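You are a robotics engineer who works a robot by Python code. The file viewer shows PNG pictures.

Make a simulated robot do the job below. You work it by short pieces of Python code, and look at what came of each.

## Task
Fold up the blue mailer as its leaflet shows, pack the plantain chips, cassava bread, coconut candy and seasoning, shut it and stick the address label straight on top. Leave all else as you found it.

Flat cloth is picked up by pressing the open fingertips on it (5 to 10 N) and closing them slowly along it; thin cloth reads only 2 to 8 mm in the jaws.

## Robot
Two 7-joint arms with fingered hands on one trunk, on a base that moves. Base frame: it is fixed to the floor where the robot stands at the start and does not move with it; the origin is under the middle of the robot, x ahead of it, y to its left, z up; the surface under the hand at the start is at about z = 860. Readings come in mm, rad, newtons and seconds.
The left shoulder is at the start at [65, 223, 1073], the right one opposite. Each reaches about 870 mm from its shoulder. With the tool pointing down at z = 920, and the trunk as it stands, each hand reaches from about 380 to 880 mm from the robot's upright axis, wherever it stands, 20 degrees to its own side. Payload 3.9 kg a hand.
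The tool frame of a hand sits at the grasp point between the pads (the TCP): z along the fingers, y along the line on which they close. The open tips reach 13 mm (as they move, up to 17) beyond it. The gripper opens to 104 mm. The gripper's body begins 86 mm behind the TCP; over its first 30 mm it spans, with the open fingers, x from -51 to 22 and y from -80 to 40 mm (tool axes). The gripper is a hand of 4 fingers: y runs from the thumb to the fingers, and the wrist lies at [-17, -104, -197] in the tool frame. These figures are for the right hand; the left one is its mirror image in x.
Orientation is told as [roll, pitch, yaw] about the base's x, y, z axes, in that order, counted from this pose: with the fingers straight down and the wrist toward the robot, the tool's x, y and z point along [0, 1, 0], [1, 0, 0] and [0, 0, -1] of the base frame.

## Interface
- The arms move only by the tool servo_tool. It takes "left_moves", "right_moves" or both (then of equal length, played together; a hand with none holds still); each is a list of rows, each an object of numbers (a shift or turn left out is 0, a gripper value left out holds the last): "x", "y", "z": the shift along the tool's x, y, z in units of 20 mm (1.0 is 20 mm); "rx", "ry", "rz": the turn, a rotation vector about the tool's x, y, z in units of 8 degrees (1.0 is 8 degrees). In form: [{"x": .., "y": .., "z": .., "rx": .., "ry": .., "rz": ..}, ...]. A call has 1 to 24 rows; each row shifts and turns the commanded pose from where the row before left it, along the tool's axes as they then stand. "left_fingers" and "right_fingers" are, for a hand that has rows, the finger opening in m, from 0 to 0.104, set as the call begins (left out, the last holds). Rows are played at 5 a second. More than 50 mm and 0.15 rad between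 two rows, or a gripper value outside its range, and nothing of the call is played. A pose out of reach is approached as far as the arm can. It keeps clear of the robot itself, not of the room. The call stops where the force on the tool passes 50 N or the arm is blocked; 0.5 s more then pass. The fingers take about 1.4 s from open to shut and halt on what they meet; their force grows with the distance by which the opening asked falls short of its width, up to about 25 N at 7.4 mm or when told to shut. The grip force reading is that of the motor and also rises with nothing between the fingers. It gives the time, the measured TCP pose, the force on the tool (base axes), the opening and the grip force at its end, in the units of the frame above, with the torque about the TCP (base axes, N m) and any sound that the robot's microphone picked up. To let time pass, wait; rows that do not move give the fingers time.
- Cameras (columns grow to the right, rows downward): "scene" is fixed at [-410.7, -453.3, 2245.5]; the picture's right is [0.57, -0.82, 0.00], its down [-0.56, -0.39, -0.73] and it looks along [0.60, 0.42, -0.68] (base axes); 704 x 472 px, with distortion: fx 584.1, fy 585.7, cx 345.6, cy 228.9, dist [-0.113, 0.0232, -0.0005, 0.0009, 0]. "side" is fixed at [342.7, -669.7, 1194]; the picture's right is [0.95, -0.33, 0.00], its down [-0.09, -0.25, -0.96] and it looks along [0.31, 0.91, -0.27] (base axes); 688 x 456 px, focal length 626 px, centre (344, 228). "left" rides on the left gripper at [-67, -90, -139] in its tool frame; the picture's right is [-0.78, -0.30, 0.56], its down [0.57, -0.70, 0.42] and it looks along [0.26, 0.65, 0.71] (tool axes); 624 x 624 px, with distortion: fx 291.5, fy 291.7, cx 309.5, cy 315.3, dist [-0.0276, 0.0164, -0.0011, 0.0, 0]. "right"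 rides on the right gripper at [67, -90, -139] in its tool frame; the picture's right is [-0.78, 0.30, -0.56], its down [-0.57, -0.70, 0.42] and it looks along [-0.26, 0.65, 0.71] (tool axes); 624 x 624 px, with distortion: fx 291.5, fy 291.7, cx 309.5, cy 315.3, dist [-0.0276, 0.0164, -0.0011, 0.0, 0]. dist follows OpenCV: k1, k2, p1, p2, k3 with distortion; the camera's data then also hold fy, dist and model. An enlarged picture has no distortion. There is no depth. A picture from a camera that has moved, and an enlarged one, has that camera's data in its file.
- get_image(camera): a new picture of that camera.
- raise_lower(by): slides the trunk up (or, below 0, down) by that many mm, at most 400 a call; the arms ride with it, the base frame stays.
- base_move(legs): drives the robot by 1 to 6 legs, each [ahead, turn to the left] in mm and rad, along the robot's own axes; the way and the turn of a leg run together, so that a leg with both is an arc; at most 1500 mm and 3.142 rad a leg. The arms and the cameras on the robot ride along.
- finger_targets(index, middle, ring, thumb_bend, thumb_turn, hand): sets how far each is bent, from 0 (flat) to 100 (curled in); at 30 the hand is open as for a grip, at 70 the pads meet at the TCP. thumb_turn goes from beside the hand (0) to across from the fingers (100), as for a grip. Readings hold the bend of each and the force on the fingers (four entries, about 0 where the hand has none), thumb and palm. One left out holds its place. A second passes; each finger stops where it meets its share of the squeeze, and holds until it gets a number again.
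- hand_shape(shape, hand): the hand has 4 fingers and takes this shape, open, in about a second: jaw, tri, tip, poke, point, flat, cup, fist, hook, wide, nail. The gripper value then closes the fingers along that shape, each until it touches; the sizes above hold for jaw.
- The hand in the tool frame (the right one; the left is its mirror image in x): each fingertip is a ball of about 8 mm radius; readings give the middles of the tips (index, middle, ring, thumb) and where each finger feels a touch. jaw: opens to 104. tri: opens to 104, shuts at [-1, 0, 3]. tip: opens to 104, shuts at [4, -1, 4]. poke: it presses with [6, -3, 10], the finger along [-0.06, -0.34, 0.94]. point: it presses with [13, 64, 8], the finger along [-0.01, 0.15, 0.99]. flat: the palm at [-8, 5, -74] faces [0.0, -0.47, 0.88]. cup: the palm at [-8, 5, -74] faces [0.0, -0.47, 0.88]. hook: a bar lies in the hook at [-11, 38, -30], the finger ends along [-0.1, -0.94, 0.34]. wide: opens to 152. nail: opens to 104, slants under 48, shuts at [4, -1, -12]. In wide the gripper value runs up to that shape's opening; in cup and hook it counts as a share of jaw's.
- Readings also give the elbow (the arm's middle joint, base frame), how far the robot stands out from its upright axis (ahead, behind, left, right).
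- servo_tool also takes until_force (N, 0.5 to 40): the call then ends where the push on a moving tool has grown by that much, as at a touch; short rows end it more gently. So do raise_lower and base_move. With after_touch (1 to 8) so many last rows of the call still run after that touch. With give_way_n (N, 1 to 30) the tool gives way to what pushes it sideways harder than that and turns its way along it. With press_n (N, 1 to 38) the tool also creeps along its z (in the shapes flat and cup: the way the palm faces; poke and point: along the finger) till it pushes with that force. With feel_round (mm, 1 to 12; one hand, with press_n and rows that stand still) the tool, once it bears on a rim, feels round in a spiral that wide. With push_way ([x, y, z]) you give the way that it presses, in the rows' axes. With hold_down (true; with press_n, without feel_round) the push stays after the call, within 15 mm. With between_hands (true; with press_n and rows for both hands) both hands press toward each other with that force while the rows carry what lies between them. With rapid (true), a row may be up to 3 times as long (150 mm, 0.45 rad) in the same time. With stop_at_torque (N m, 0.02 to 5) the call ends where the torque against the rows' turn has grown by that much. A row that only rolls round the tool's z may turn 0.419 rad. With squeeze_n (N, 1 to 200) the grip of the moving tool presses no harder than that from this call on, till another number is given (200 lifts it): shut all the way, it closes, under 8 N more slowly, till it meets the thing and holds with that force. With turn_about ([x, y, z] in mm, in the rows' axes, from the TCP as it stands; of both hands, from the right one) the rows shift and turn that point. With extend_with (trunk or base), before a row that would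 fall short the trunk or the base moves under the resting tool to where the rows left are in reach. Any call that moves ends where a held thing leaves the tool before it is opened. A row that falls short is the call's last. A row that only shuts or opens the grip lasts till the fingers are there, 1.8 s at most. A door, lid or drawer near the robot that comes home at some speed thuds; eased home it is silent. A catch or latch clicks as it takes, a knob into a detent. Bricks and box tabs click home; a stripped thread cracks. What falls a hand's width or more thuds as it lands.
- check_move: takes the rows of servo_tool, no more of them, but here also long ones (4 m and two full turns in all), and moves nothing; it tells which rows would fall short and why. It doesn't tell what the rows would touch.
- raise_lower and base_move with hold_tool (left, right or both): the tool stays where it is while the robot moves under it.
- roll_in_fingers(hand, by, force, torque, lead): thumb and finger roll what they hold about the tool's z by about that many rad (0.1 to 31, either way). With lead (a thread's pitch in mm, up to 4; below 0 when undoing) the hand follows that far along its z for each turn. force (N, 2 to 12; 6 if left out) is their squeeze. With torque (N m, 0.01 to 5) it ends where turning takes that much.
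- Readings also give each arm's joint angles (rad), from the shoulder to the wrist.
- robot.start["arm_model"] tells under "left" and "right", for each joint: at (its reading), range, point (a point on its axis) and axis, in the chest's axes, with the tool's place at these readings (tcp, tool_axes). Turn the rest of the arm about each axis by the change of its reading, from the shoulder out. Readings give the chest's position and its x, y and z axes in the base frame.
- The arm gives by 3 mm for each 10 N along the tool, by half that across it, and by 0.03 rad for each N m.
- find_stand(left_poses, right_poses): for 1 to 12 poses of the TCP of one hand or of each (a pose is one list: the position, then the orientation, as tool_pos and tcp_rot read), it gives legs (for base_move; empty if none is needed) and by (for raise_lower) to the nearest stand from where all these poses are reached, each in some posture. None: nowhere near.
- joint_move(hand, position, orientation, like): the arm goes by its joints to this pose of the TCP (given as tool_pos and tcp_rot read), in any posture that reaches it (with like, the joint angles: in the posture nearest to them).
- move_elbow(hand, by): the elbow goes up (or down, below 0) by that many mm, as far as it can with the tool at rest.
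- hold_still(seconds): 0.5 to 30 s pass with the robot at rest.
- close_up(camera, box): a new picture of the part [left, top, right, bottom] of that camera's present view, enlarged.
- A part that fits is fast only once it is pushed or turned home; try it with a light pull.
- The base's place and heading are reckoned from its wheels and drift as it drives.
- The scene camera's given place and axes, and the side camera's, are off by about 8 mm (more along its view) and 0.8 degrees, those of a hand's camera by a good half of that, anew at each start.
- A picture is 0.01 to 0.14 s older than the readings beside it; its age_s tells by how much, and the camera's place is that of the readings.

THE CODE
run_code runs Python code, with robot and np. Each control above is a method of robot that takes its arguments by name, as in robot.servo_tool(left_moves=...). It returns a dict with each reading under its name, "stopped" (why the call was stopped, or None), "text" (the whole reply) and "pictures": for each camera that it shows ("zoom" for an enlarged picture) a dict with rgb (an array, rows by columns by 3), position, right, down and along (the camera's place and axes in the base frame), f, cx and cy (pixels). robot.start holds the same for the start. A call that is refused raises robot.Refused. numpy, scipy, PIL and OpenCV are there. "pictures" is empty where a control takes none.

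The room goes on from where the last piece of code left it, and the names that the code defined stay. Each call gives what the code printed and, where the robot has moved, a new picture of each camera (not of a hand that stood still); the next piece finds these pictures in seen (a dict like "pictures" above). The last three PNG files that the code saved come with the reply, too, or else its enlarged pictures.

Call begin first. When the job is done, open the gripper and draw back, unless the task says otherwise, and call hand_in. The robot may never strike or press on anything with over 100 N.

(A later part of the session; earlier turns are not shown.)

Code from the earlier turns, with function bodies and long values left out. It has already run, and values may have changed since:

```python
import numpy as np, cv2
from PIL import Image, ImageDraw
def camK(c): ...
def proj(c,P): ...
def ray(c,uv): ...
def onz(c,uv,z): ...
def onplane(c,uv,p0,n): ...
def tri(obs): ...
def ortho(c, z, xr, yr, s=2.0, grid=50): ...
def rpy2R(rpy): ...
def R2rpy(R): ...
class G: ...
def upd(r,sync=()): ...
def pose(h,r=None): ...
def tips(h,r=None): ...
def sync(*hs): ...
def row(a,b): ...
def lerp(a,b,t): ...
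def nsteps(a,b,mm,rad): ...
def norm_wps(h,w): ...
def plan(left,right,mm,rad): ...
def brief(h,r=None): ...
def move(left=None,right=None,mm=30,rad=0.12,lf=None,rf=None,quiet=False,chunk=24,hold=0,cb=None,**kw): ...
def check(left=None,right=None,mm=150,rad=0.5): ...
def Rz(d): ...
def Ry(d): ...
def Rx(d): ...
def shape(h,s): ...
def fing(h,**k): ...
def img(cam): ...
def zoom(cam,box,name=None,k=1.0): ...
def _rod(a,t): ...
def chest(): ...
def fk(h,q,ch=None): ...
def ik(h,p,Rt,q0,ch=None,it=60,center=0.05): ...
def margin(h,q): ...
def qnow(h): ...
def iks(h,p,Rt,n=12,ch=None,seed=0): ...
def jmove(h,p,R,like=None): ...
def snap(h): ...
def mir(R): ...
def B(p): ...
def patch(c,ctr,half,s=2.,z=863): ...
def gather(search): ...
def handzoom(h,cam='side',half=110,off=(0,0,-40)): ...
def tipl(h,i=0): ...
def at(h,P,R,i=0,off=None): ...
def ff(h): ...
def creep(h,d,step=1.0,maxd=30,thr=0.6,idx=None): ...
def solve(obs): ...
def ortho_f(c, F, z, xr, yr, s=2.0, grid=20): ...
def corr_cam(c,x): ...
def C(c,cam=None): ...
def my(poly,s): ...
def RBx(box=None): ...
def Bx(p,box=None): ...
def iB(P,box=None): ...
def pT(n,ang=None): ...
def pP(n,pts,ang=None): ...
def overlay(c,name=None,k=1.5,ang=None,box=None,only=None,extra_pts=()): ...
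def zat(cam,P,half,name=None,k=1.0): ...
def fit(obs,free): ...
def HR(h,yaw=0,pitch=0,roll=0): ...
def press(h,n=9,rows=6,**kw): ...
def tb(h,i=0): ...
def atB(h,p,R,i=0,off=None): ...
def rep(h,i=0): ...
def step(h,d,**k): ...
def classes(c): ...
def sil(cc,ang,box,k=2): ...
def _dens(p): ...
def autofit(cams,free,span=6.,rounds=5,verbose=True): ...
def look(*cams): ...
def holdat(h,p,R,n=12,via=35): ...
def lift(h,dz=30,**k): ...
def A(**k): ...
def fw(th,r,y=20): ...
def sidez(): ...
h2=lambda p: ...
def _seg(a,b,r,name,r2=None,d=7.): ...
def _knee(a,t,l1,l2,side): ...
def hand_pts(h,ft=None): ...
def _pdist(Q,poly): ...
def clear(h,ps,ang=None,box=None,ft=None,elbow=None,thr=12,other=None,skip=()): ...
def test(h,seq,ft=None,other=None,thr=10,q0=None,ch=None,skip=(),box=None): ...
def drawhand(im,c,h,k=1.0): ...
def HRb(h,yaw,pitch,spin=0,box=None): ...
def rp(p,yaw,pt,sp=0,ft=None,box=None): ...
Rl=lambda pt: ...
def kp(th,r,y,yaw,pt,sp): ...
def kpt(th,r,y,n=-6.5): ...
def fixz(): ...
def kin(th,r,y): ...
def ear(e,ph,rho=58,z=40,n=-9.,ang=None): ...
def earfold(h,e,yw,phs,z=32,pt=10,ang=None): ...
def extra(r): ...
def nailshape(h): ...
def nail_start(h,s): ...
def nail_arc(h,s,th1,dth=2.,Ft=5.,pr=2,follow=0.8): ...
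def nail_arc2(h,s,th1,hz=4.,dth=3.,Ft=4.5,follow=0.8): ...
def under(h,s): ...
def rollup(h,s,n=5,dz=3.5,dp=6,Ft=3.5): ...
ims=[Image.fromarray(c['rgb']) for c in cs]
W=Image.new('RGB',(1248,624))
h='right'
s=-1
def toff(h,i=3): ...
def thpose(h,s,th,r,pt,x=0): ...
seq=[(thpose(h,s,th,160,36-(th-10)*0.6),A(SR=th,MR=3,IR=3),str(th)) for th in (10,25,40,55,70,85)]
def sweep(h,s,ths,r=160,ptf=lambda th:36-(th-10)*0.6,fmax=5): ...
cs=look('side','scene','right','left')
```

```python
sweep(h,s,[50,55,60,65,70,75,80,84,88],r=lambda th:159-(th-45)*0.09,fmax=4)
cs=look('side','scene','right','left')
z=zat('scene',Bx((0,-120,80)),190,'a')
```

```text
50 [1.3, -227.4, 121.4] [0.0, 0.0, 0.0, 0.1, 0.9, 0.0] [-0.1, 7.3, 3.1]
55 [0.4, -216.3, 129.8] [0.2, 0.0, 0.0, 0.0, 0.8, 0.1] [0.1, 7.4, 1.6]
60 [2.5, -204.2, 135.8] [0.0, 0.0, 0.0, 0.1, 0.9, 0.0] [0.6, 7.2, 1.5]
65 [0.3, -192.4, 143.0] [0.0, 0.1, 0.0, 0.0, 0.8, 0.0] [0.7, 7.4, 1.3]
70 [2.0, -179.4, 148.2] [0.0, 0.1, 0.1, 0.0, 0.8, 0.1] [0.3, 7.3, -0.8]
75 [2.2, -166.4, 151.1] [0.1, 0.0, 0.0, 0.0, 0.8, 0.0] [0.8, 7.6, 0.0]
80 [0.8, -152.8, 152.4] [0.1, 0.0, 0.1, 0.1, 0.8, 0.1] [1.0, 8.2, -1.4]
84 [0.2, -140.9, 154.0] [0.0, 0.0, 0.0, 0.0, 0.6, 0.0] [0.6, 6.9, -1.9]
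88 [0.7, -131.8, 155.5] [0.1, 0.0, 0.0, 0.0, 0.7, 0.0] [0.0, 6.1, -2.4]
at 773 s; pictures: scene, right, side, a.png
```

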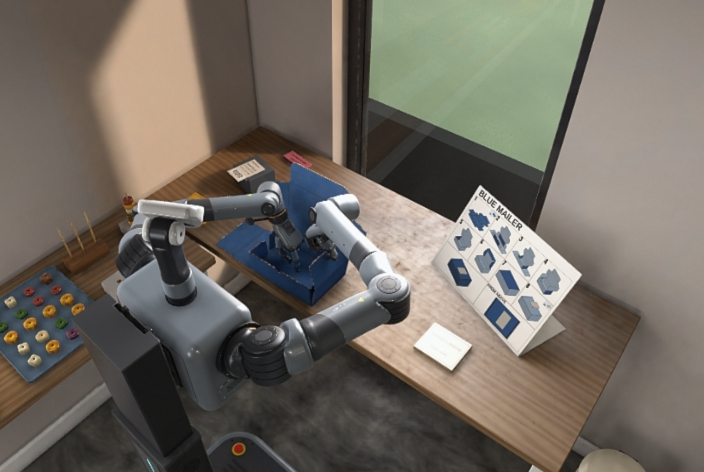

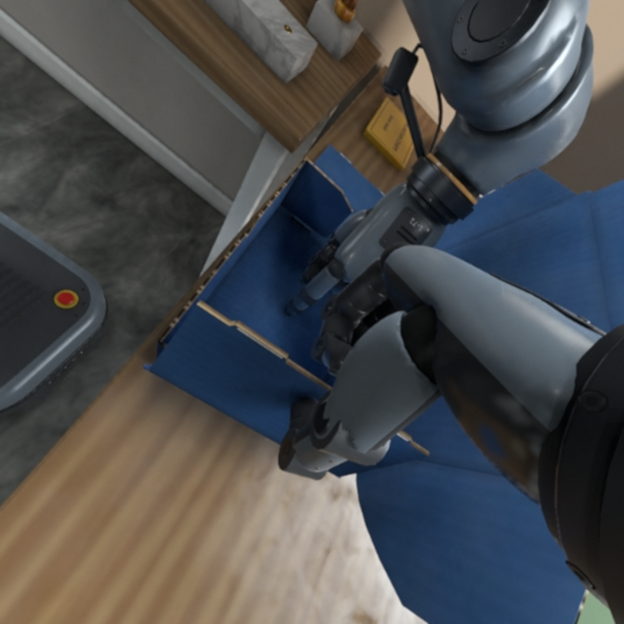

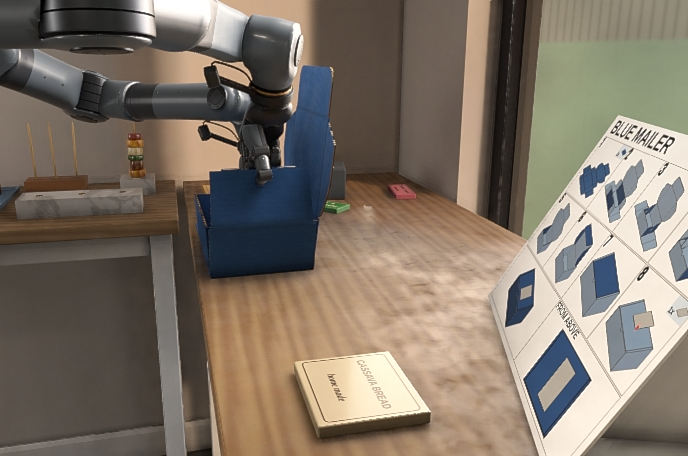

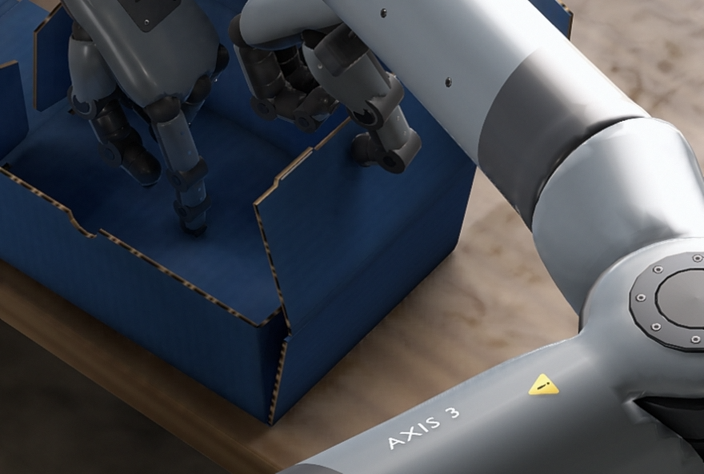

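```python
def ipt(s,psi,rho,S=90,n=-9.5,x=0,split=0.5):
    k='L' if s>0 else 'R'; a=A(**{'S'+k:S,'M'+k:psi*split,'I'+k:psi*(1-split)})
    return pP('I'+k,(x,s*(213+rho),n),a),a
seq=[]
for psi in (10,20,30,40,50,60):
    p,a=ipt(s,psi,62); seq.append((atB(h,p,HR(h,90,-5),3),a,f'{psi} {np.round(p)}'))
test(h,seq,other=pose('left'),thr=25,skip=('lid','K','WR','T'))
for psi in (60,80,90,100,120): print(psi,clear('left',pose('left'),ipt(s,psi,62)[1],thr=25,skip=('base','desk','K','lid','F')))
print(np.round(iB(tips('left')),1))
overlay(z,'b',1.3,ang=A(SR=80,MR=12,IR=12))
```

```text
10 [   0. -123.  153.] m0.79(j4) IR/thTip:1 IR/idxD:4 IR/idxTip:6
20 [   0. -111.  151.] m0.81(j4) IR/thTip:0 IR/idxD:3 IR/idxM:6
30 [   0. -100.  148.] m0.83(j4) IR/thTip:1 IR/idxD:4 IR/idxM:4
40 [  0. -90. 143.] m0.85(j4) IR/thTip:0 IR/idxD:3 IR/idxM:3
50 [  0. -80. 137.] m0.86(j6) IR/thTip:0 IR/idxD:4 IR/idxM:4
60 [  0. -72. 128.] m0.87(j6) IR/thTip:0 IR/idxD:6 IR/idxM:6
60 
80 
90 
100 
120 
[[ 1.4 -0.5 10.8]
 [24.1 57.1 80.5]
 [42.7 59.2 86.1]
 [-4.9 25.6 43.2]]
at 773 s; pictures: b.png
```

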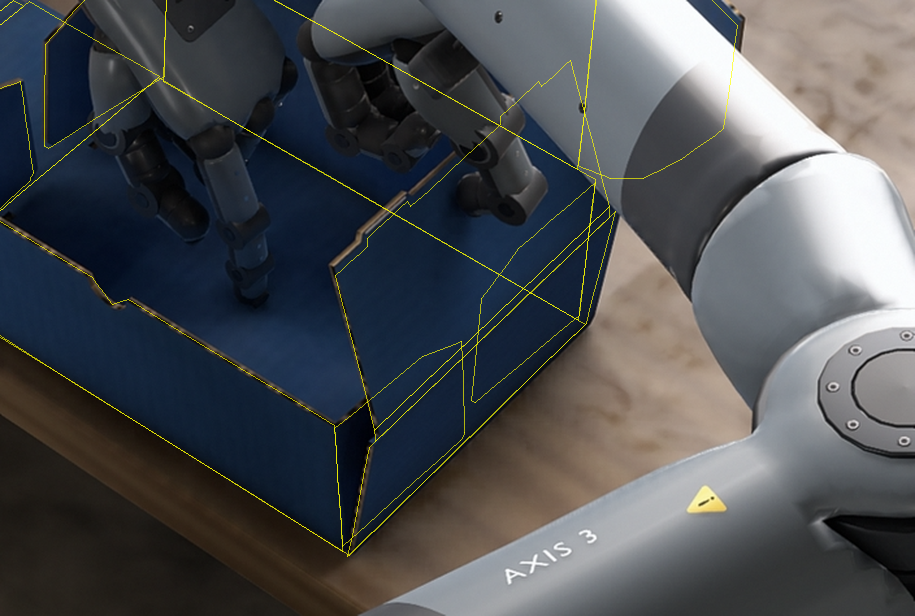

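```python
for psi in (8,14,20,26,32,38,44,50):
    p,a=ipt(s,psi,67); move(right=atB(h,p,HR(h,90,-10),3),mm=7,quiet=True); print(psi,tb(h,3).tolist(),ff(h).tolist(),toff(h))
    if ff(h).max()>5: break
upd(robot.hold_still(seconds=15)); rep(h,3); rep('left')
cs=look('side','scene','right','left')
z=zat('scene',Bx((0,-120,80)),190,'a')
```

```text
8 [0.3, -125.9, 157.3] [0.0, 0.0, 0.0, 0.0, 0.7, 0.0] [0.8, 6.4, -2.2]
14 [0.7, -118.9, 156.4] [0.0, 0.0, 0.0, 0.0, 0.5, 0.0] [0.8, 7.7, -2.3]
20 [1.1, -111.0, 154.5] [0.0, 0.1, 0.0, 0.1, 0.6, 0.0] [1.0, 5.3, -5.3]
26 [1.0, -103.7, 152.7] [0.0, 0.0, 0.0, 0.0, 1.3, 0.1] [4.7, 4.5, -9.5]
32 [1.5, -97.1, 151.3] [0.0, 0.0, 0.0, 0.0, 1.2, 0.0] [5.7, 4.4, -9.2]
38 [0.9, -90.3, 147.8] [0.1, 0.0, 0.0, 0.1, 1.5, 0.1] [5.1, 3.9, -8.7]
44 [1.2, -84.1, 143.9] [0.1, 0.0, 0.0, 0.0, 1.5, 0.1] [4.9, 5.0, -8.7]
50 [2.2, -76.6, 138.4] [0.0, 0.1, 0.1, 0.0, 1.6, 0.0] [5.0, 4.3, -9.0]
r tip [2.3, -76.6, 138.4] ff [0.0, 0.0, 0.0, 0.0, 1.2, 0.0] F [0.0, -0.1, 1.0] [None, None, None, [-5.5, -25.0, -5.0]]
l tip [2.1, -1.4, 9.5] ff [18.2, 0.0, 0.1, 0.1, 0.0, 0.0] F [-0.1, 1.6, 17.6] [[-15.1, 69.5, 6.0], None, None, None]
at 796 s; pictures: scene, right, side, a.png
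```

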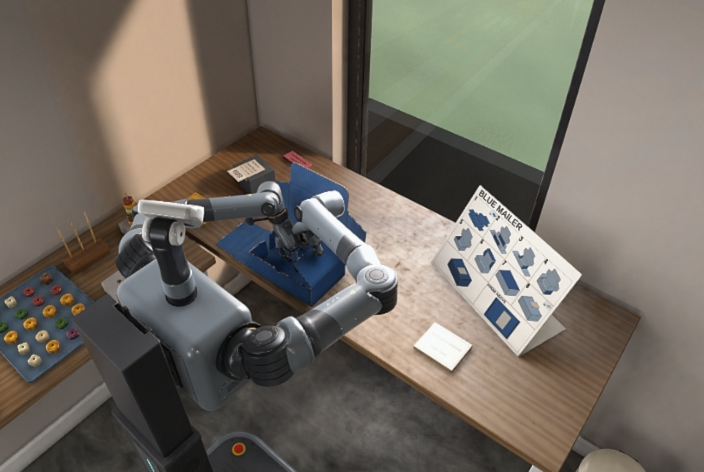

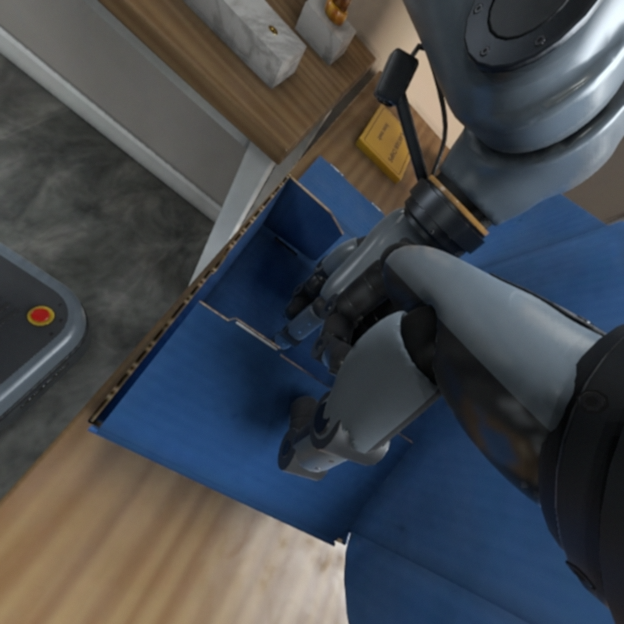

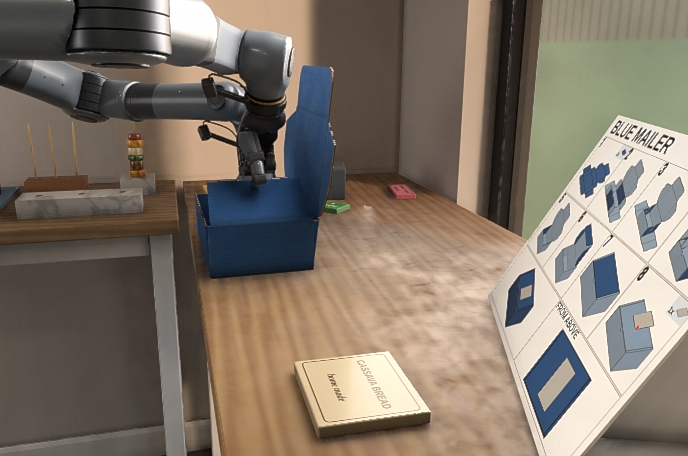

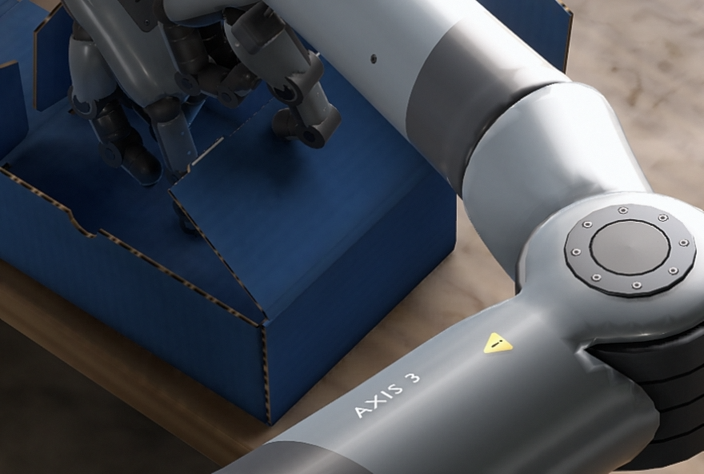

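```python
for psi in (40,30,20,10,0,-10,-20,-28):
    p,a=ipt(s,psi,67); move(right=atB(h,p,HR(h,90,-10),3),mm=8,quiet=True); print(psi,tb(h,3).tolist(),ff(h).tolist(),toff(h))
    if ff(h).max()<0.2: break
step(h,(0,-4,4),mm=8); step(h,(0,0,50),mm=12); print(ff(h))
move(right=(Bx((-8,-215,235)),HR(h,90,15)),mm=20,quiet=True)
shape(h,'jaw'); move(right=G.cmd[h],rf=104,hold=4); print(G.st['right_fingertips'])
G.ang.update(SR=72,MR=18,IR=18)
zz=fixz(); autofit(zz,['SR','MR','IR','K','x','y','yaw'],span=4)
overlay(zz[1],'a',1.3); overlay(zz[0],'b',1.2)
```

```text
40 [2.2, -85.9, 146.5] [0.1, 0.0, 0.0, 0.1, 0.5, 0.0] [5.4, 5.3, -9.4]
30 [2.1, -98.7, 153.5] [0.1, 0.0, 0.0, 0.0, 0.4, 0.0] [4.8, 4.5, -8.7]
20 [0.8, -110.7, 155.8] [0.0, 0.0, 0.0, 0.0, 0.4, 0.1] [5.4, 5.1, -10.2]
10 [0.5, -123.9, 157.8] [0.1, 0.0, 0.1, 0.0, 0.2, 0.0] None
0 [-0.4, -134.8, 155.6] [0.1, 0.0, 0.1, 0.0, 0.1, 0.1] None
[0.  0.1 0.1 0.  0.1 0. ]
R p=[510.8, 169.9, 1095.0] err=[-1.1, -0.2, 0.0] rerr=0.3 F=[-0.1, 0.7, -0.2] w=103.6 ff=[0.0, 0.0, 0.0, 0.0, 0.1, 0.0] elb=[232.0, -174.0, 1237.0]
[[12.1, 58.2, 3.2], [-11.2, 60.4, 4.3], [-35.3, 59.3, -0.3], [0.0, -59.3, 1.4]]
fit {'SR': 68.2, 'MR': 14.8, 'IR': 18.0, 'K': 82.5, 'x': 530.0, 'y': 385.4, 'yaw': -2.1}
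at 808 s; pictures: scene, right, side, a.png, b.png
```

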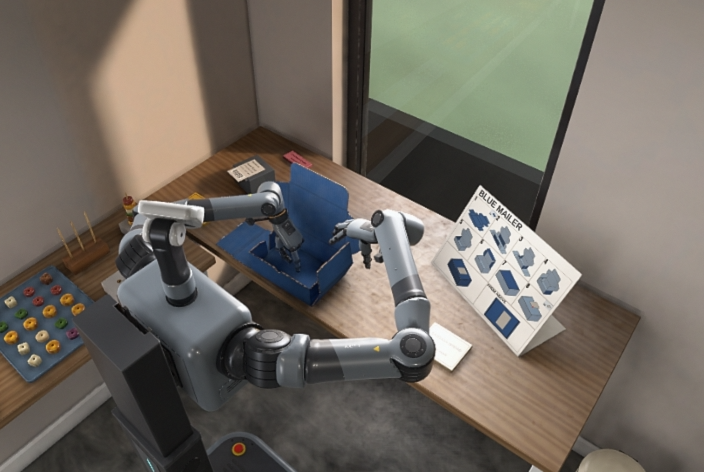

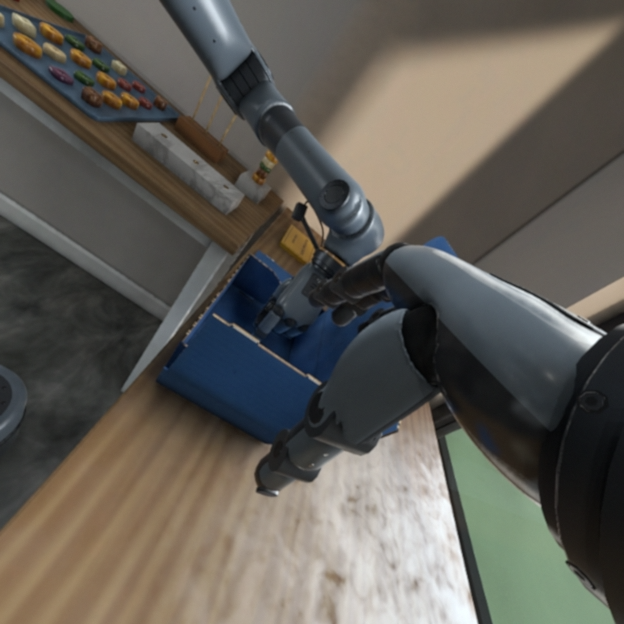

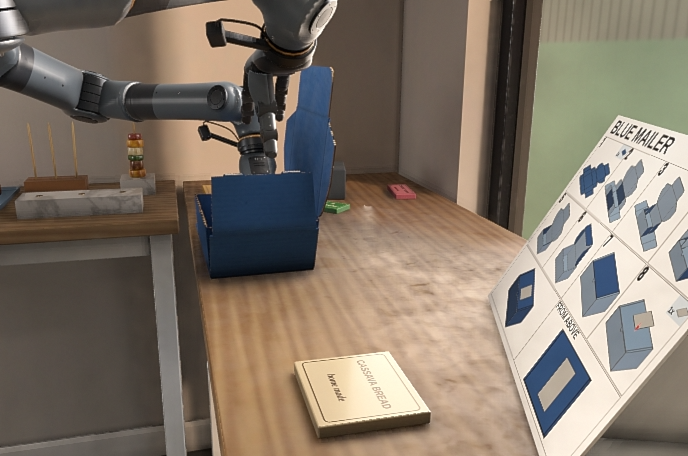

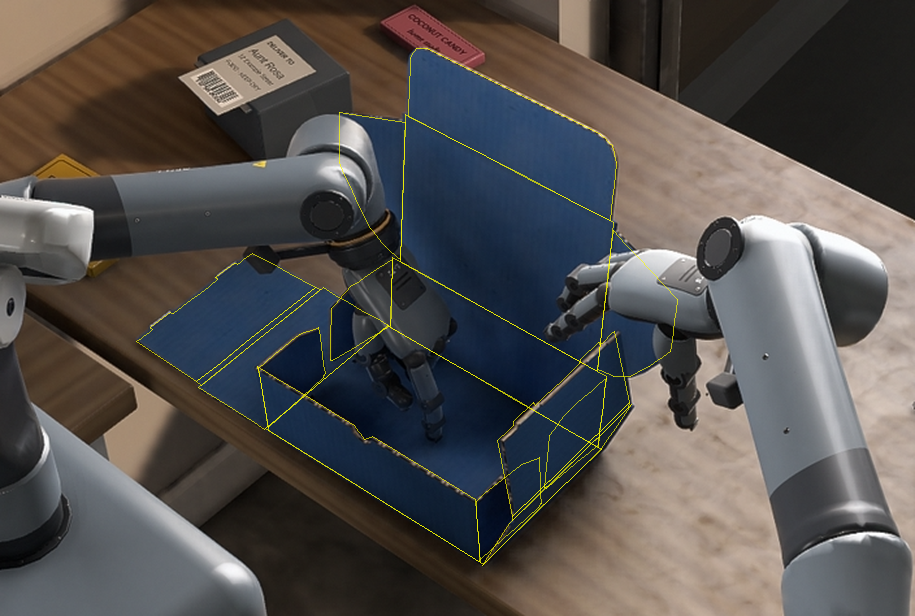

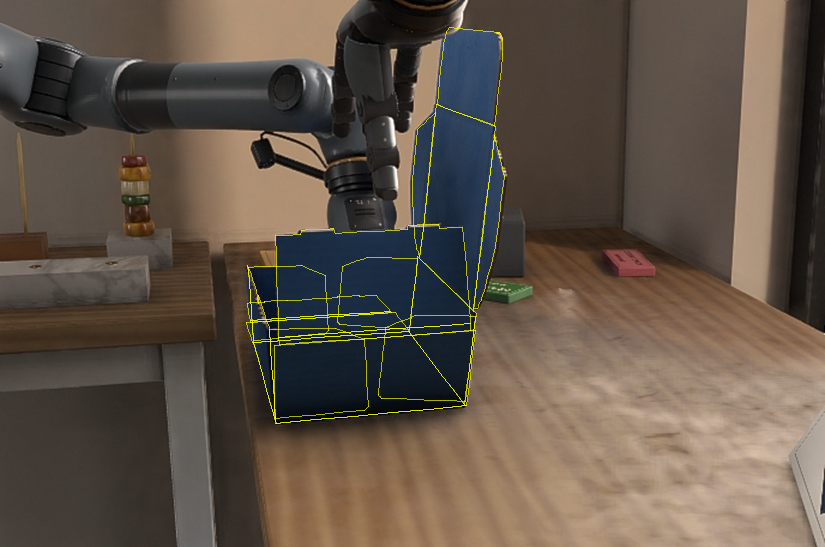

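```python
JT={}
for op in (104,84,66,50,34,20,8):
    move(right=G.cmd[h],rf=op,hold=3,quiet=True); JT[op]=np.array(G.st['right_fingertips']); print(op,G.st['right_gripper_width'],JT[op].tolist())
def jaw_ft(h,op):
    ks=sorted(JT); a=np.array([JT[k] for k in ks]); o=np.array([[np.interp(op,ks,a[:,i,j]) for j in range(3)] for i in range(4)])
    return o*([1,1,1] if h=='right' else [-1,1,1])
def rollpose(h,s,psi,rho,zt,x=-10,yt=134.,n=-9.5,op=None,pt=None):
    f,a=ipt(s,psi,rho,n=n); f=np.array([s*f[1],f[2]])
    if op is None:
        t=np.array([yt,zt]); d=np.linalg.norm(f-t); op=d-16; ft=jaw_ft(h,op)
        v=ft[1]-ft[3]; pt=np.degrees(np.arctan2(f[1]-t[1],t[0]-f[0])+np.arctan2(v[2],v[1]))
    ft=jaw_ft(h,op); R=HR(h,90,pt); o=ft[1].copy(); o[0]=0
    return (Bx((x,s*f[0],f[1]))-R@o,R),op,pt,a,ft
PL=[(-25,60,None,104,25),(0,60,None,104,25),(30,58,None,104,25),(60,56,None,84,25),(90,54,66,None,None),(105,54,60,None,None),(120,54,52,None,None),(135,54,46,None,None),(150,54,40,None,None),(165,54,35,None,None),(178,54,32,None,None)]
q=None
for psi,rho,zt,op,pt in PL:
    ps,op,pt,a,ft=rollpose(h,s,psi,rho,zt,op=op,pt=pt)
    if psi<0: a=G.ang
    q=test(h,[(ps,a,f'{psi} op{op:.0f} pt{pt:.0f} th{np.round(iB(ps[0]+ps[1]@ft[3]))} f{np.round(iB(ps[0]+ps[1]@ft[1]))}')],ft=ft,other=pose('left'),thr=6,q0=q)
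Image.fromarray(G.pic['side']['rgb']).resize((172,114)).save('a.png')
```

```text
104 103.6 [[12.1, 58.2, 3.2], [-11.2, 60.4, 4.3], [-35.3, 59.3, -0.3], [0.0, -59.3, 1.4]]
84 84.3 [[11.1, 49.0, 3.5], [-11.3, 49.5, 4.5], [-33.9, 50.1, -0.3], [0.4, -50.5, 3.3]]
66 66.3 [[10.0, 39.4, 3.4], [-10.8, 40.8, 4.3], [-33.0, 41.0, 0.2], [0.5, -41.6, 3.1]]
50 49.4 [[9.8, 31.9, 3.5], [-10.9, 32.5, 4.5], [-31.5, 32.9, -0.5], [-0.2, -33.5, 3.2]]
34 34.6 [[8.6, 24.0, 4.2], [-11.2, 24.8, 4.4], [-32.1, 24.7, 0.2], [-0.9, -25.6, 3.1]]
20 19.1 [[8.2, 17.6, 4.0], [-10.4, 18.2, 4.5], [-31.5, 18.0, 0.1], [-0.2, -19.2, 3.3]]
8 8.7 [[7.9, 12.0, 4.4], [-10.9, 11.5, 2.9], [-30.2, 12.6, -0.2], [-0.2, -12.0, 3.1]]
-25 op104 pt25 th[ -10. -270.   92.] f[   1. -160.  140.] m0.73(j6) IR/midTip:6
0 op104 pt25 th[ -10. -244.  102.] f[   1. -134.  150.] m0.71(j4) IR/midTip:1 IR/idxTip:3 IR/midD:3
30 op104 pt25 th[ -10. -212.   97.] f[   1. -102.  145.] m0.70(j4) IR/midTip:1 IR/idxTip:3 IR/ringTip:5
60 op84 pt25 th[ -10. -169.   84.] f[  1. -78. 125.] m0.73(j4) IR/midTip:1 IR/idxTip:2 IR/ringTip:5
90 op59 pt26 th[ -10. -134.   66.] f[  1. -66.  98.] m0.77(j4) IR/midTip:0 eFR/thTip:0 IR/idxTip:1 SR/thTip:1 SR/thD:4 eFR/thD:4 IR/ringTip:5
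105 op57 pt19 th[ -10. -134.   60.] f[  1. -65.  83.] m0.76(j4) IR/midTip:0 eFR/thTip:0 IR/idxTip:1 SR/thTip:1 SR/thD:3 eFR/thD:3 IR/ringTip:4
120 op53 pt15 th[ -10. -134.   52.] f[  1. -67.  68.] m0.77(j4) eFR/thTip:0 IR/idxTip:1 IR/midTip:1 SR/thTip:1 SR/thD:2 eFR/thD:2 IR/ringTip:4 SR/thM:5 eFR/thM:6
135 op45 pt9 th[ -10. -134.   46.] f[  1. -74.  55.] m0.77(j4) IR/idxTip:0 IR/midTip:0 eFR/thTip:0 SR/thTip:1 SR/thD:2 eFR/thD:2 IR/ringTip:3 eFR/thM:3 SR/thM:4
150 op35 pt5 th[  -9. -134.   40.] f[  1. -83.  43.] m0.78(j4) IR/idxTip:0 IR/midTip:0 SR/thTip:1 eFR/thTip:1 IR/ringTip:2 SR/thD:2 eFR/thD:2 SR/thM:3 eFR/thM:3
165 op23 pt1 th[ -10. -135.   35.] f[  1. -95.  35.] m0.78(j4) IR/idxTip:0 IR/midTip:0 IR/ringTip:1 eFR/thTip:1 SR/thTip:2 SR/thD:3 eFR/thD:3 SR/thM:4 eFR/thM:4
178 op11 pt-4 th[ -10. -134.   32.] f[   1. -107.   30.] m0.79(j4) eFR/thTip:0 IR/idxTip:1 IR/midTip:1 SR/thD:1 SR/thTip:1 eFR/thD:1 IR/ringTip:2 SR/thM:2 eFR/thM:2
at 821 s; pictures: scene, right, left, side, a.png
```

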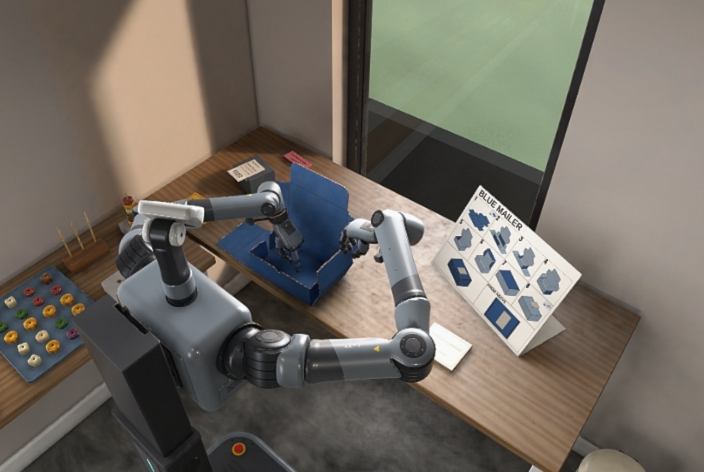

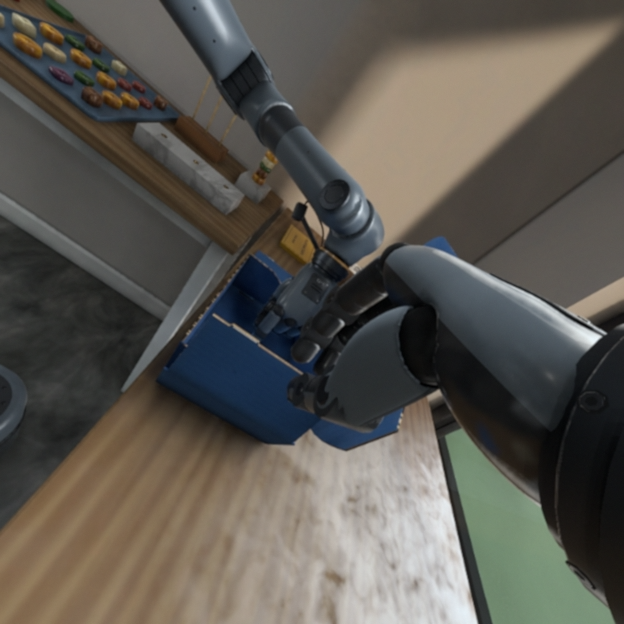

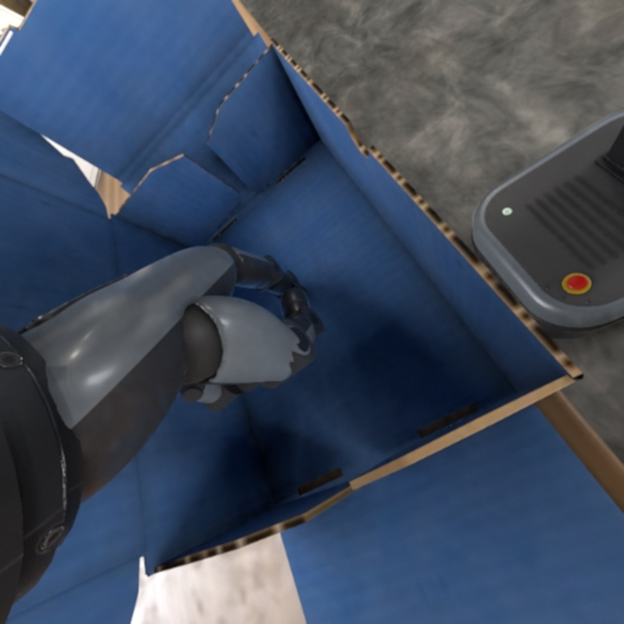

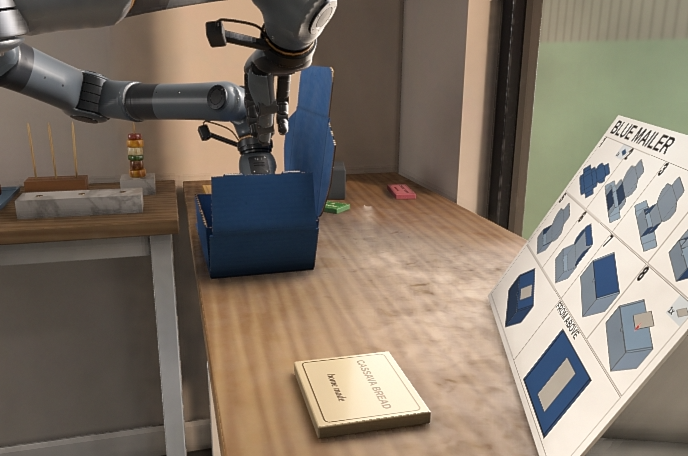

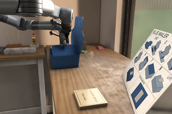

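```python
def rollstep(h,s,psi,rho,zt=None,op=None,pt=None,mm=8,x=-10,**k):
    ps,op,pt,a,ft=rollpose(h,s,psi,rho,zt,op=op,pt=pt,x=x,**k)
    kw={h:ps}
    if abs(op-G.st[h+'_gripper_width'])>0.8: kw[h[0]+'f']=float(np.clip(op,0,104))
    r=move(**kw,mm=mm,quiet=True)
    print(psi,'op%.0f/%.0f pt%.0f'%(op,G.st[h+'_gripper_width'],pt),'f',tb(h,1).tolist(),'th',tb(h,3).tolist(),ff(h).tolist(),np.round(np.array(G.st[h+'_wrist_force'])@RBx(),1).tolist(),[l for l in extra(r) if 'touch' not in l],r['stopped'] or '')
    return r
ps,*_=rollpose(h,s,-25,60,None,op=104,pt=25)
move(right=[(ps[0]+RBx()@[0,-25,45],ps[1]),(ps[0]+RBx()@[0,-12,0],ps[1])],mm=20,rf=104,quiet=True); print(ff(h))
for psi,rho,op in ((-25,60,104),(-12,60,104),(0,60,104),(15,59,104),(30,58,104),(45,57,96),(60,56,86),(72,55,76),(82,54,68)):
    rollstep(h,s,psi,rho,op=op,pt=25)
    if ff(h).max()>6: break
cs=look('side','scene','right','left')
z=zat('scene',Bx((0,-100,80)),170,'a')
```

```text
[0.  0.1 0.  0.1 0.  0.1]
-25 op104/104 pt25 f [-1.1, -157.4, 141.7] th [-11.7, -268.4, 93.0] [0.0, 0.1, 0.0, 0.0, 0.0, 0.0] [0.1, -0.6, 1.4] [] 
-12 op104/104 pt25 f [1.8, -148.1, 147.3] th [-8.8, -259.1, 98.6] [0.0, 0.1, 0.0, 0.0, 0.0, 0.0] [0.7, -1.3, -1.5] [] 
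0 op104/104 pt25 f [0.4, -135.7, 150.1] th [-10.1, -246.7, 101.4] [0.1, 0.2, 0.0, 0.0, 0.0, 0.1] [-0.1, 0.4, 0.8] [] 
15 op104/103 pt25 f [2.9, -119.7, 148.2] th [-8.2, -230.1, 100.2] [0.1, 0.2, 0.0, 0.1, 0.0, 0.0] [-0.1, -0.6, 0.1] [] 
30 op104/104 pt25 f [1.4, -101.1, 145.5] th [-9.5, -211.3, 96.7] [0.1, 0.5, 0.1, 0.0, 0.1, 0.1] [0.1, -0.9, 0.1] [] 
45 op96/93 pt25 f [2.4, -88.2, 139.0] th [-7.6, -192.2, 92.5] [0.0, 1.2, 0.1, 0.1, 0.0, 0.1] [-0.8, -0.9, 0.2] [] 
60 op86/85 pt25 f [2.0, -79.4, 127.0] th [-9.2, -170.2, 85.4] [0.0, 1.8, 0.1, 0.1, 0.1, 0.0] [0.0, -1.3, 0.9] [] 
72 op76/60 pt25 f [3.0, -76.2, 115.3] th [-9.0, -140.6, 86.1] [2.3, 0.0, 0.0, 0.1, 0.0, 0.0] [0.6, 0.1, 1.6] [] 
82 op68/67 pt25 f [-1.4, -71.1, 104.6] th [-12.0, -146.8, 70.8] [0.1, 2.1, 0.0, 0.0, 0.0, 0.1] [1.3, -0.8, 2.4] []
at 833 s; pictures: scene, right, left, side, a.png
```

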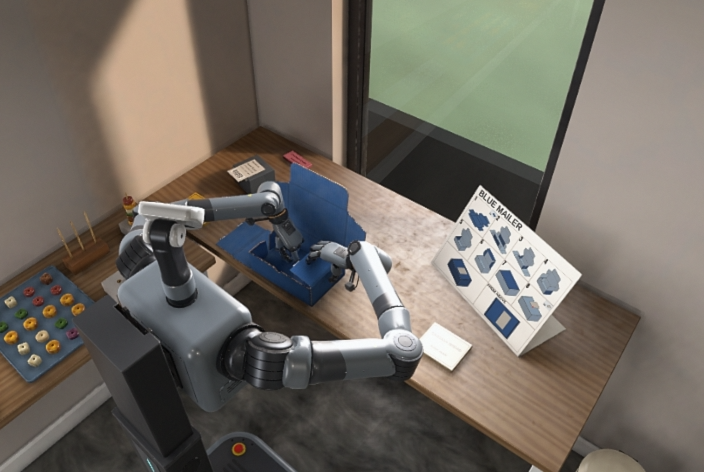

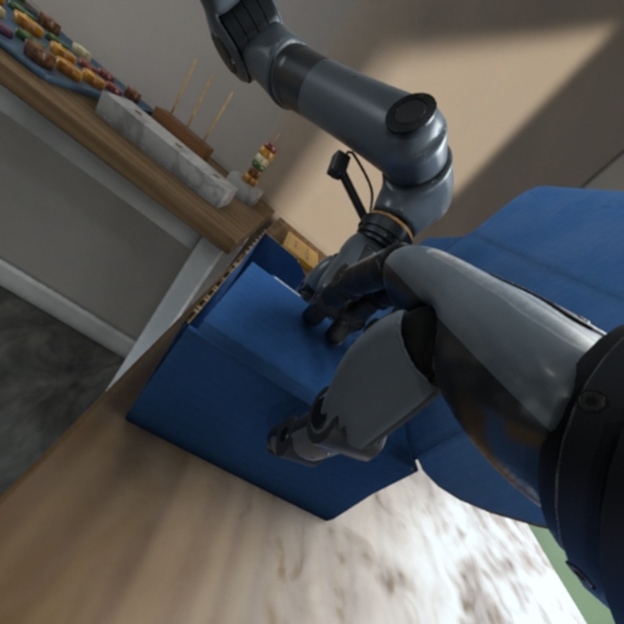

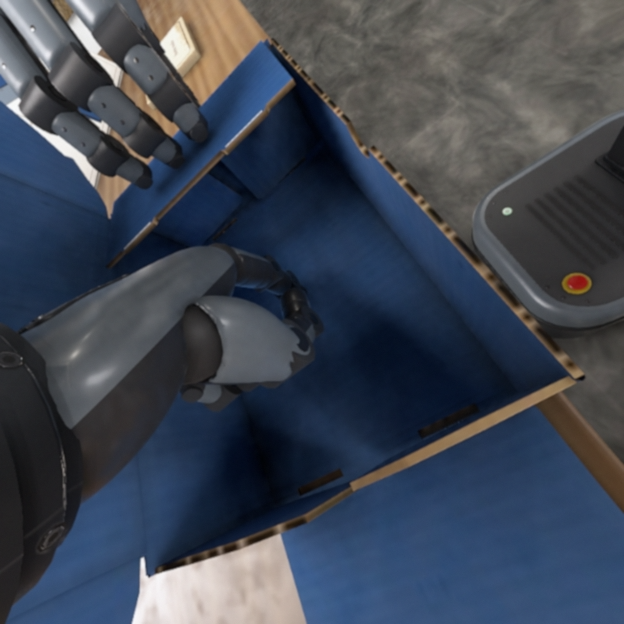

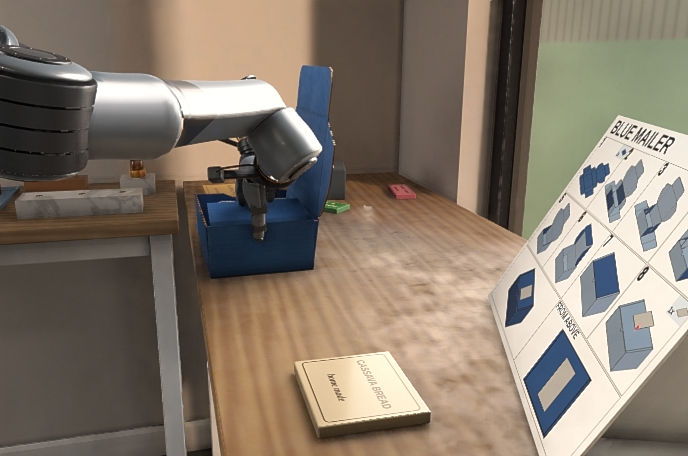

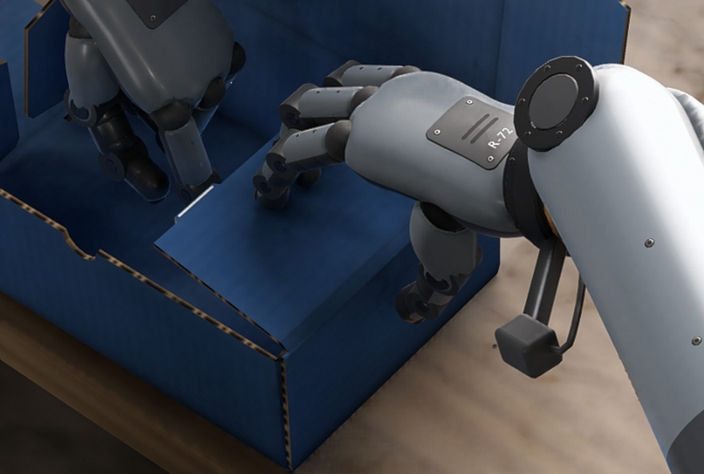

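```python
for psi,rho,zt in ((90,54,66),(98,54,63),(106,54,60),(114,54,56),(122,54,52),(130,54,48),(138,54,45)):
    rollstep(h,s,psi,rho,zt)
    if ff(h).max()>9: break
rep('left')
cs=look('side','scene','right','left')
z=zat('scene',Bx((0,-100,60)),150,'a'); z=zat('left',Bx((0,-100,40)),110,'b')
```

```text
90 op59/52 pt26 f [1.9, -73.8, 96.9] th [-9.3, -134.8, 67.7] [0.8, 1.1, 0.0, 0.0, 4.0, 0.1] [-1.0, -4.5, 1.8] [] 
98 op58/57 pt22 f [1.2, -66.3, 89.9] th [-10.0, -135.1, 63.3] [0.4, 1.7, 0.0, 0.1, 3.9, 0.1] [0.3, -2.4, 1.6] [] 
106 op57/57 pt18 f [2.2, -64.4, 83.8] th [-8.5, -134.4, 61.4] [0.1, 1.9, 0.0, 0.0, 2.1, 0.0] [-0.3, -1.5, 2.8] [] 
114 op54/54 pt16 f [1.2, -65.6, 77.7] th [-9.9, -133.9, 57.9] [0.8, 1.4, 0.1, 0.0, 4.5, 0.1] [0.4, -2.9, 3.8] [] 
122 op52/50 pt13 f [0.7, -70.9, 68.6] th [-10.7, -136.6, 54.8] [0.7, 1.5, 0.1, 0.0, 2.8, 0.1] [0.7, -0.8, 3.5] [] 
130 op48/48 pt11 f [1.4, -72.7, 61.4] th [-10.1, -136.1, 50.7] [1.0, 1.1, 0.3, 0.0, 4.5, 0.1] [-0.1, -1.8, 2.8] [] 
138 op43/42 pt8 f [0.6, -79.1, 55.0] th [-9.6, -135.4, 47.9] [1.7, 1.0, 0.1, 0.0, 6.6, 0.0] [-0.9, -2.9, 4.5] [] 
l tip [-0.2, -0.1, 9.9] ff [17.4, 0.0, 0.0, 0.0, 0.0, 0.0] F [0.3, 0.3, 17.1] [[-14.8, 68.7, 5.8], None, None, None]
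at 839 s; pictures: scene, right, side, a.png, b.png
```

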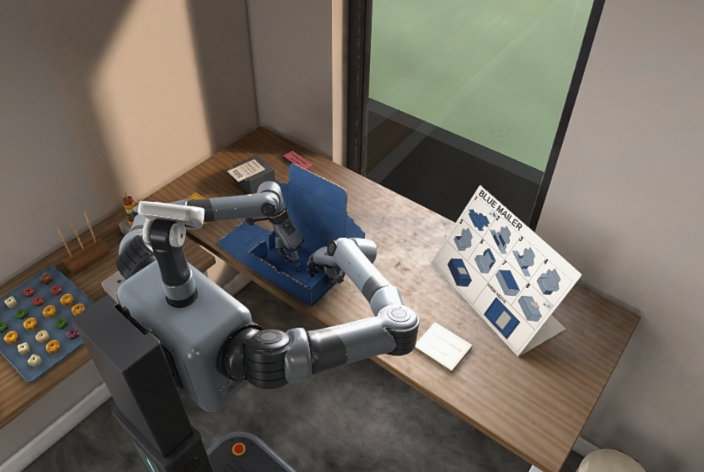

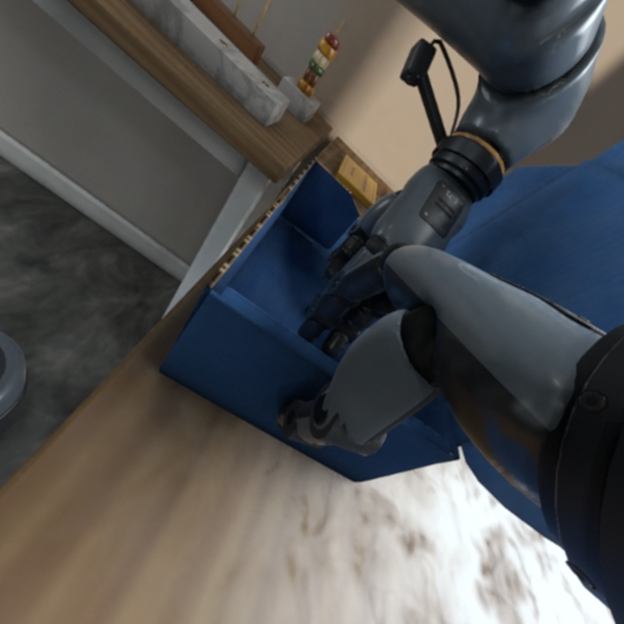

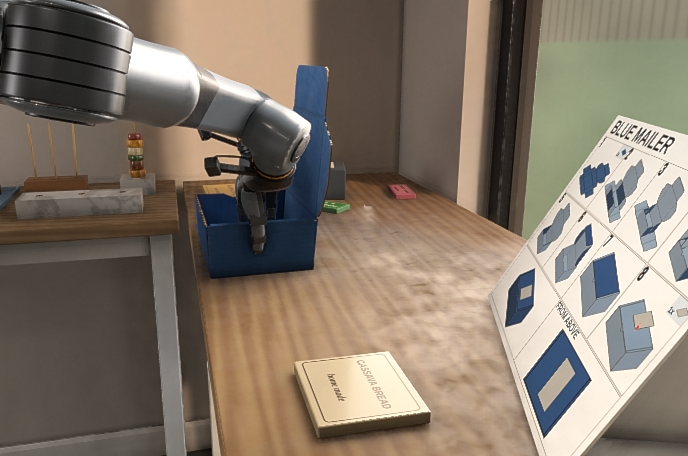

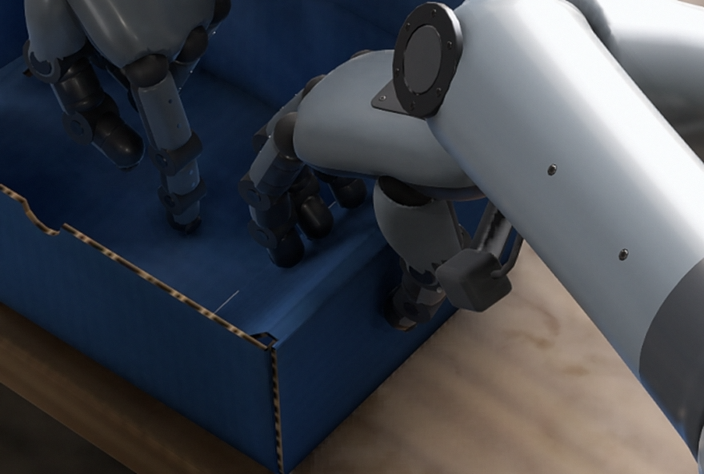

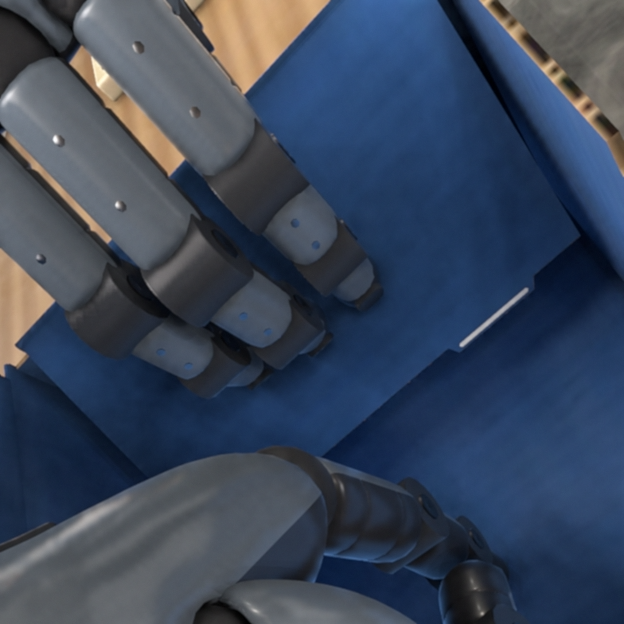

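```python
for psi,rho,zt in ((146,55,41),(153,55,38),(160,56,34),(166,56,32),(172,56,30),(178,56,29)):
    r=rollstep(h,s,psi,rho,zt,yt=135.3)
    if ff(h).max()>18: break
print(r['text'][-600:])
rep('left')
cs=look('side','scene','right','left')
z=zat('scene',Bx((0,-100,60)),150,'a'); z=zat('left',Bx((0,-110,30)),110,'b')
```

```text
146 op40/40 pt6 f [1.5, -80.1, 50.8] th [-9.7, -136.0, 43.7] [1.1, 0.8, 0.2, 0.0, 2.1, 0.1] [1.0, -1.6, 3.9] [] 
153 op35/32 pt4 f [0.6, -94.2, 42.8] th [-10.1, -134.0, 41.1] [2.7, 0.3, 0.1, 0.0, 12.3, 0.0] [-0.4, -8.7, 1.9] [] 
160 op29/34 pt3 f [1.1, -87.5, 38.8] th [-8.2, -136.3, 37.1] [0.2, 0.5, 0.4, 0.0, 1.5, 0.0] [0.6, -0.8, 0.9] [] 
166 op24/23 pt2 f [2.1, -100.8, 34.6] th [-8.4, -134.3, 34.8] [4.2, 2.2, 0.0, 0.0, 12.3, 0.0] [0.1, -5.9, 3.6] [] 
172 op18/23 pt1 f [1.0, -101.1, 32.6] th [-9.4, -134.1, 33.6] [8.5, 4.2, 1.0, 0.0, 16.7, 0.0] [-0.2, -3.4, 9.1] [] 
178 op13/19 pt-1 f [2.1, -104.1, 33.8] th [-7.4, -134.9, 33.8] [11.4, 5.9, 1.5, 0.1, 20.1, 0.1] [-0.9, -1.8, 10.3] [] 
[[7.8, 13.4, 2.4], [-11.0, 15.6, 1.8], [-31.3, 15.1, -1.0], [-1.7, -15.2, 2.1]]
right_touch: [[8.6, 9.4, 2.8], [-12.0, 9.6, 3.2], [-31.0, 8.6, 0.4], [-1.0, -9.3, 0.6]]
right_joint angles: [1.335, 0.798, -1.473, 1.735, 1.822, -0.747, -0.606]
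right_elbow: [311.1, -86.7, 1202.7]
right joints allow a turn about the tool's z of: [0.349, -2.618]
trunk travel left (down, up): [-664.0, 276.0]
robot x, y, heading: [-6.1, 285.4, -0.094]
stands out: [593.0, 237.0, 519.0, 414.0]
chest position: [-10.7, 286.6, 1213.3]
chest axes: [[0.9954, -0.0952, 0.0029], [0.0952, 0.9955, 0.0007], [-0.003, -0.0005, 1.0]]
l tip [0.6, -1.4, 8.0] ff [17.1, 0.0, 0.0, 0.0, 0.0, 0.1] F [1.0, 0.9, 16.2] [[-14.8, 68.6, 5.9], None, None, None]
at 844 s; pictures: scene, right, left, side, a.png, b.png
```

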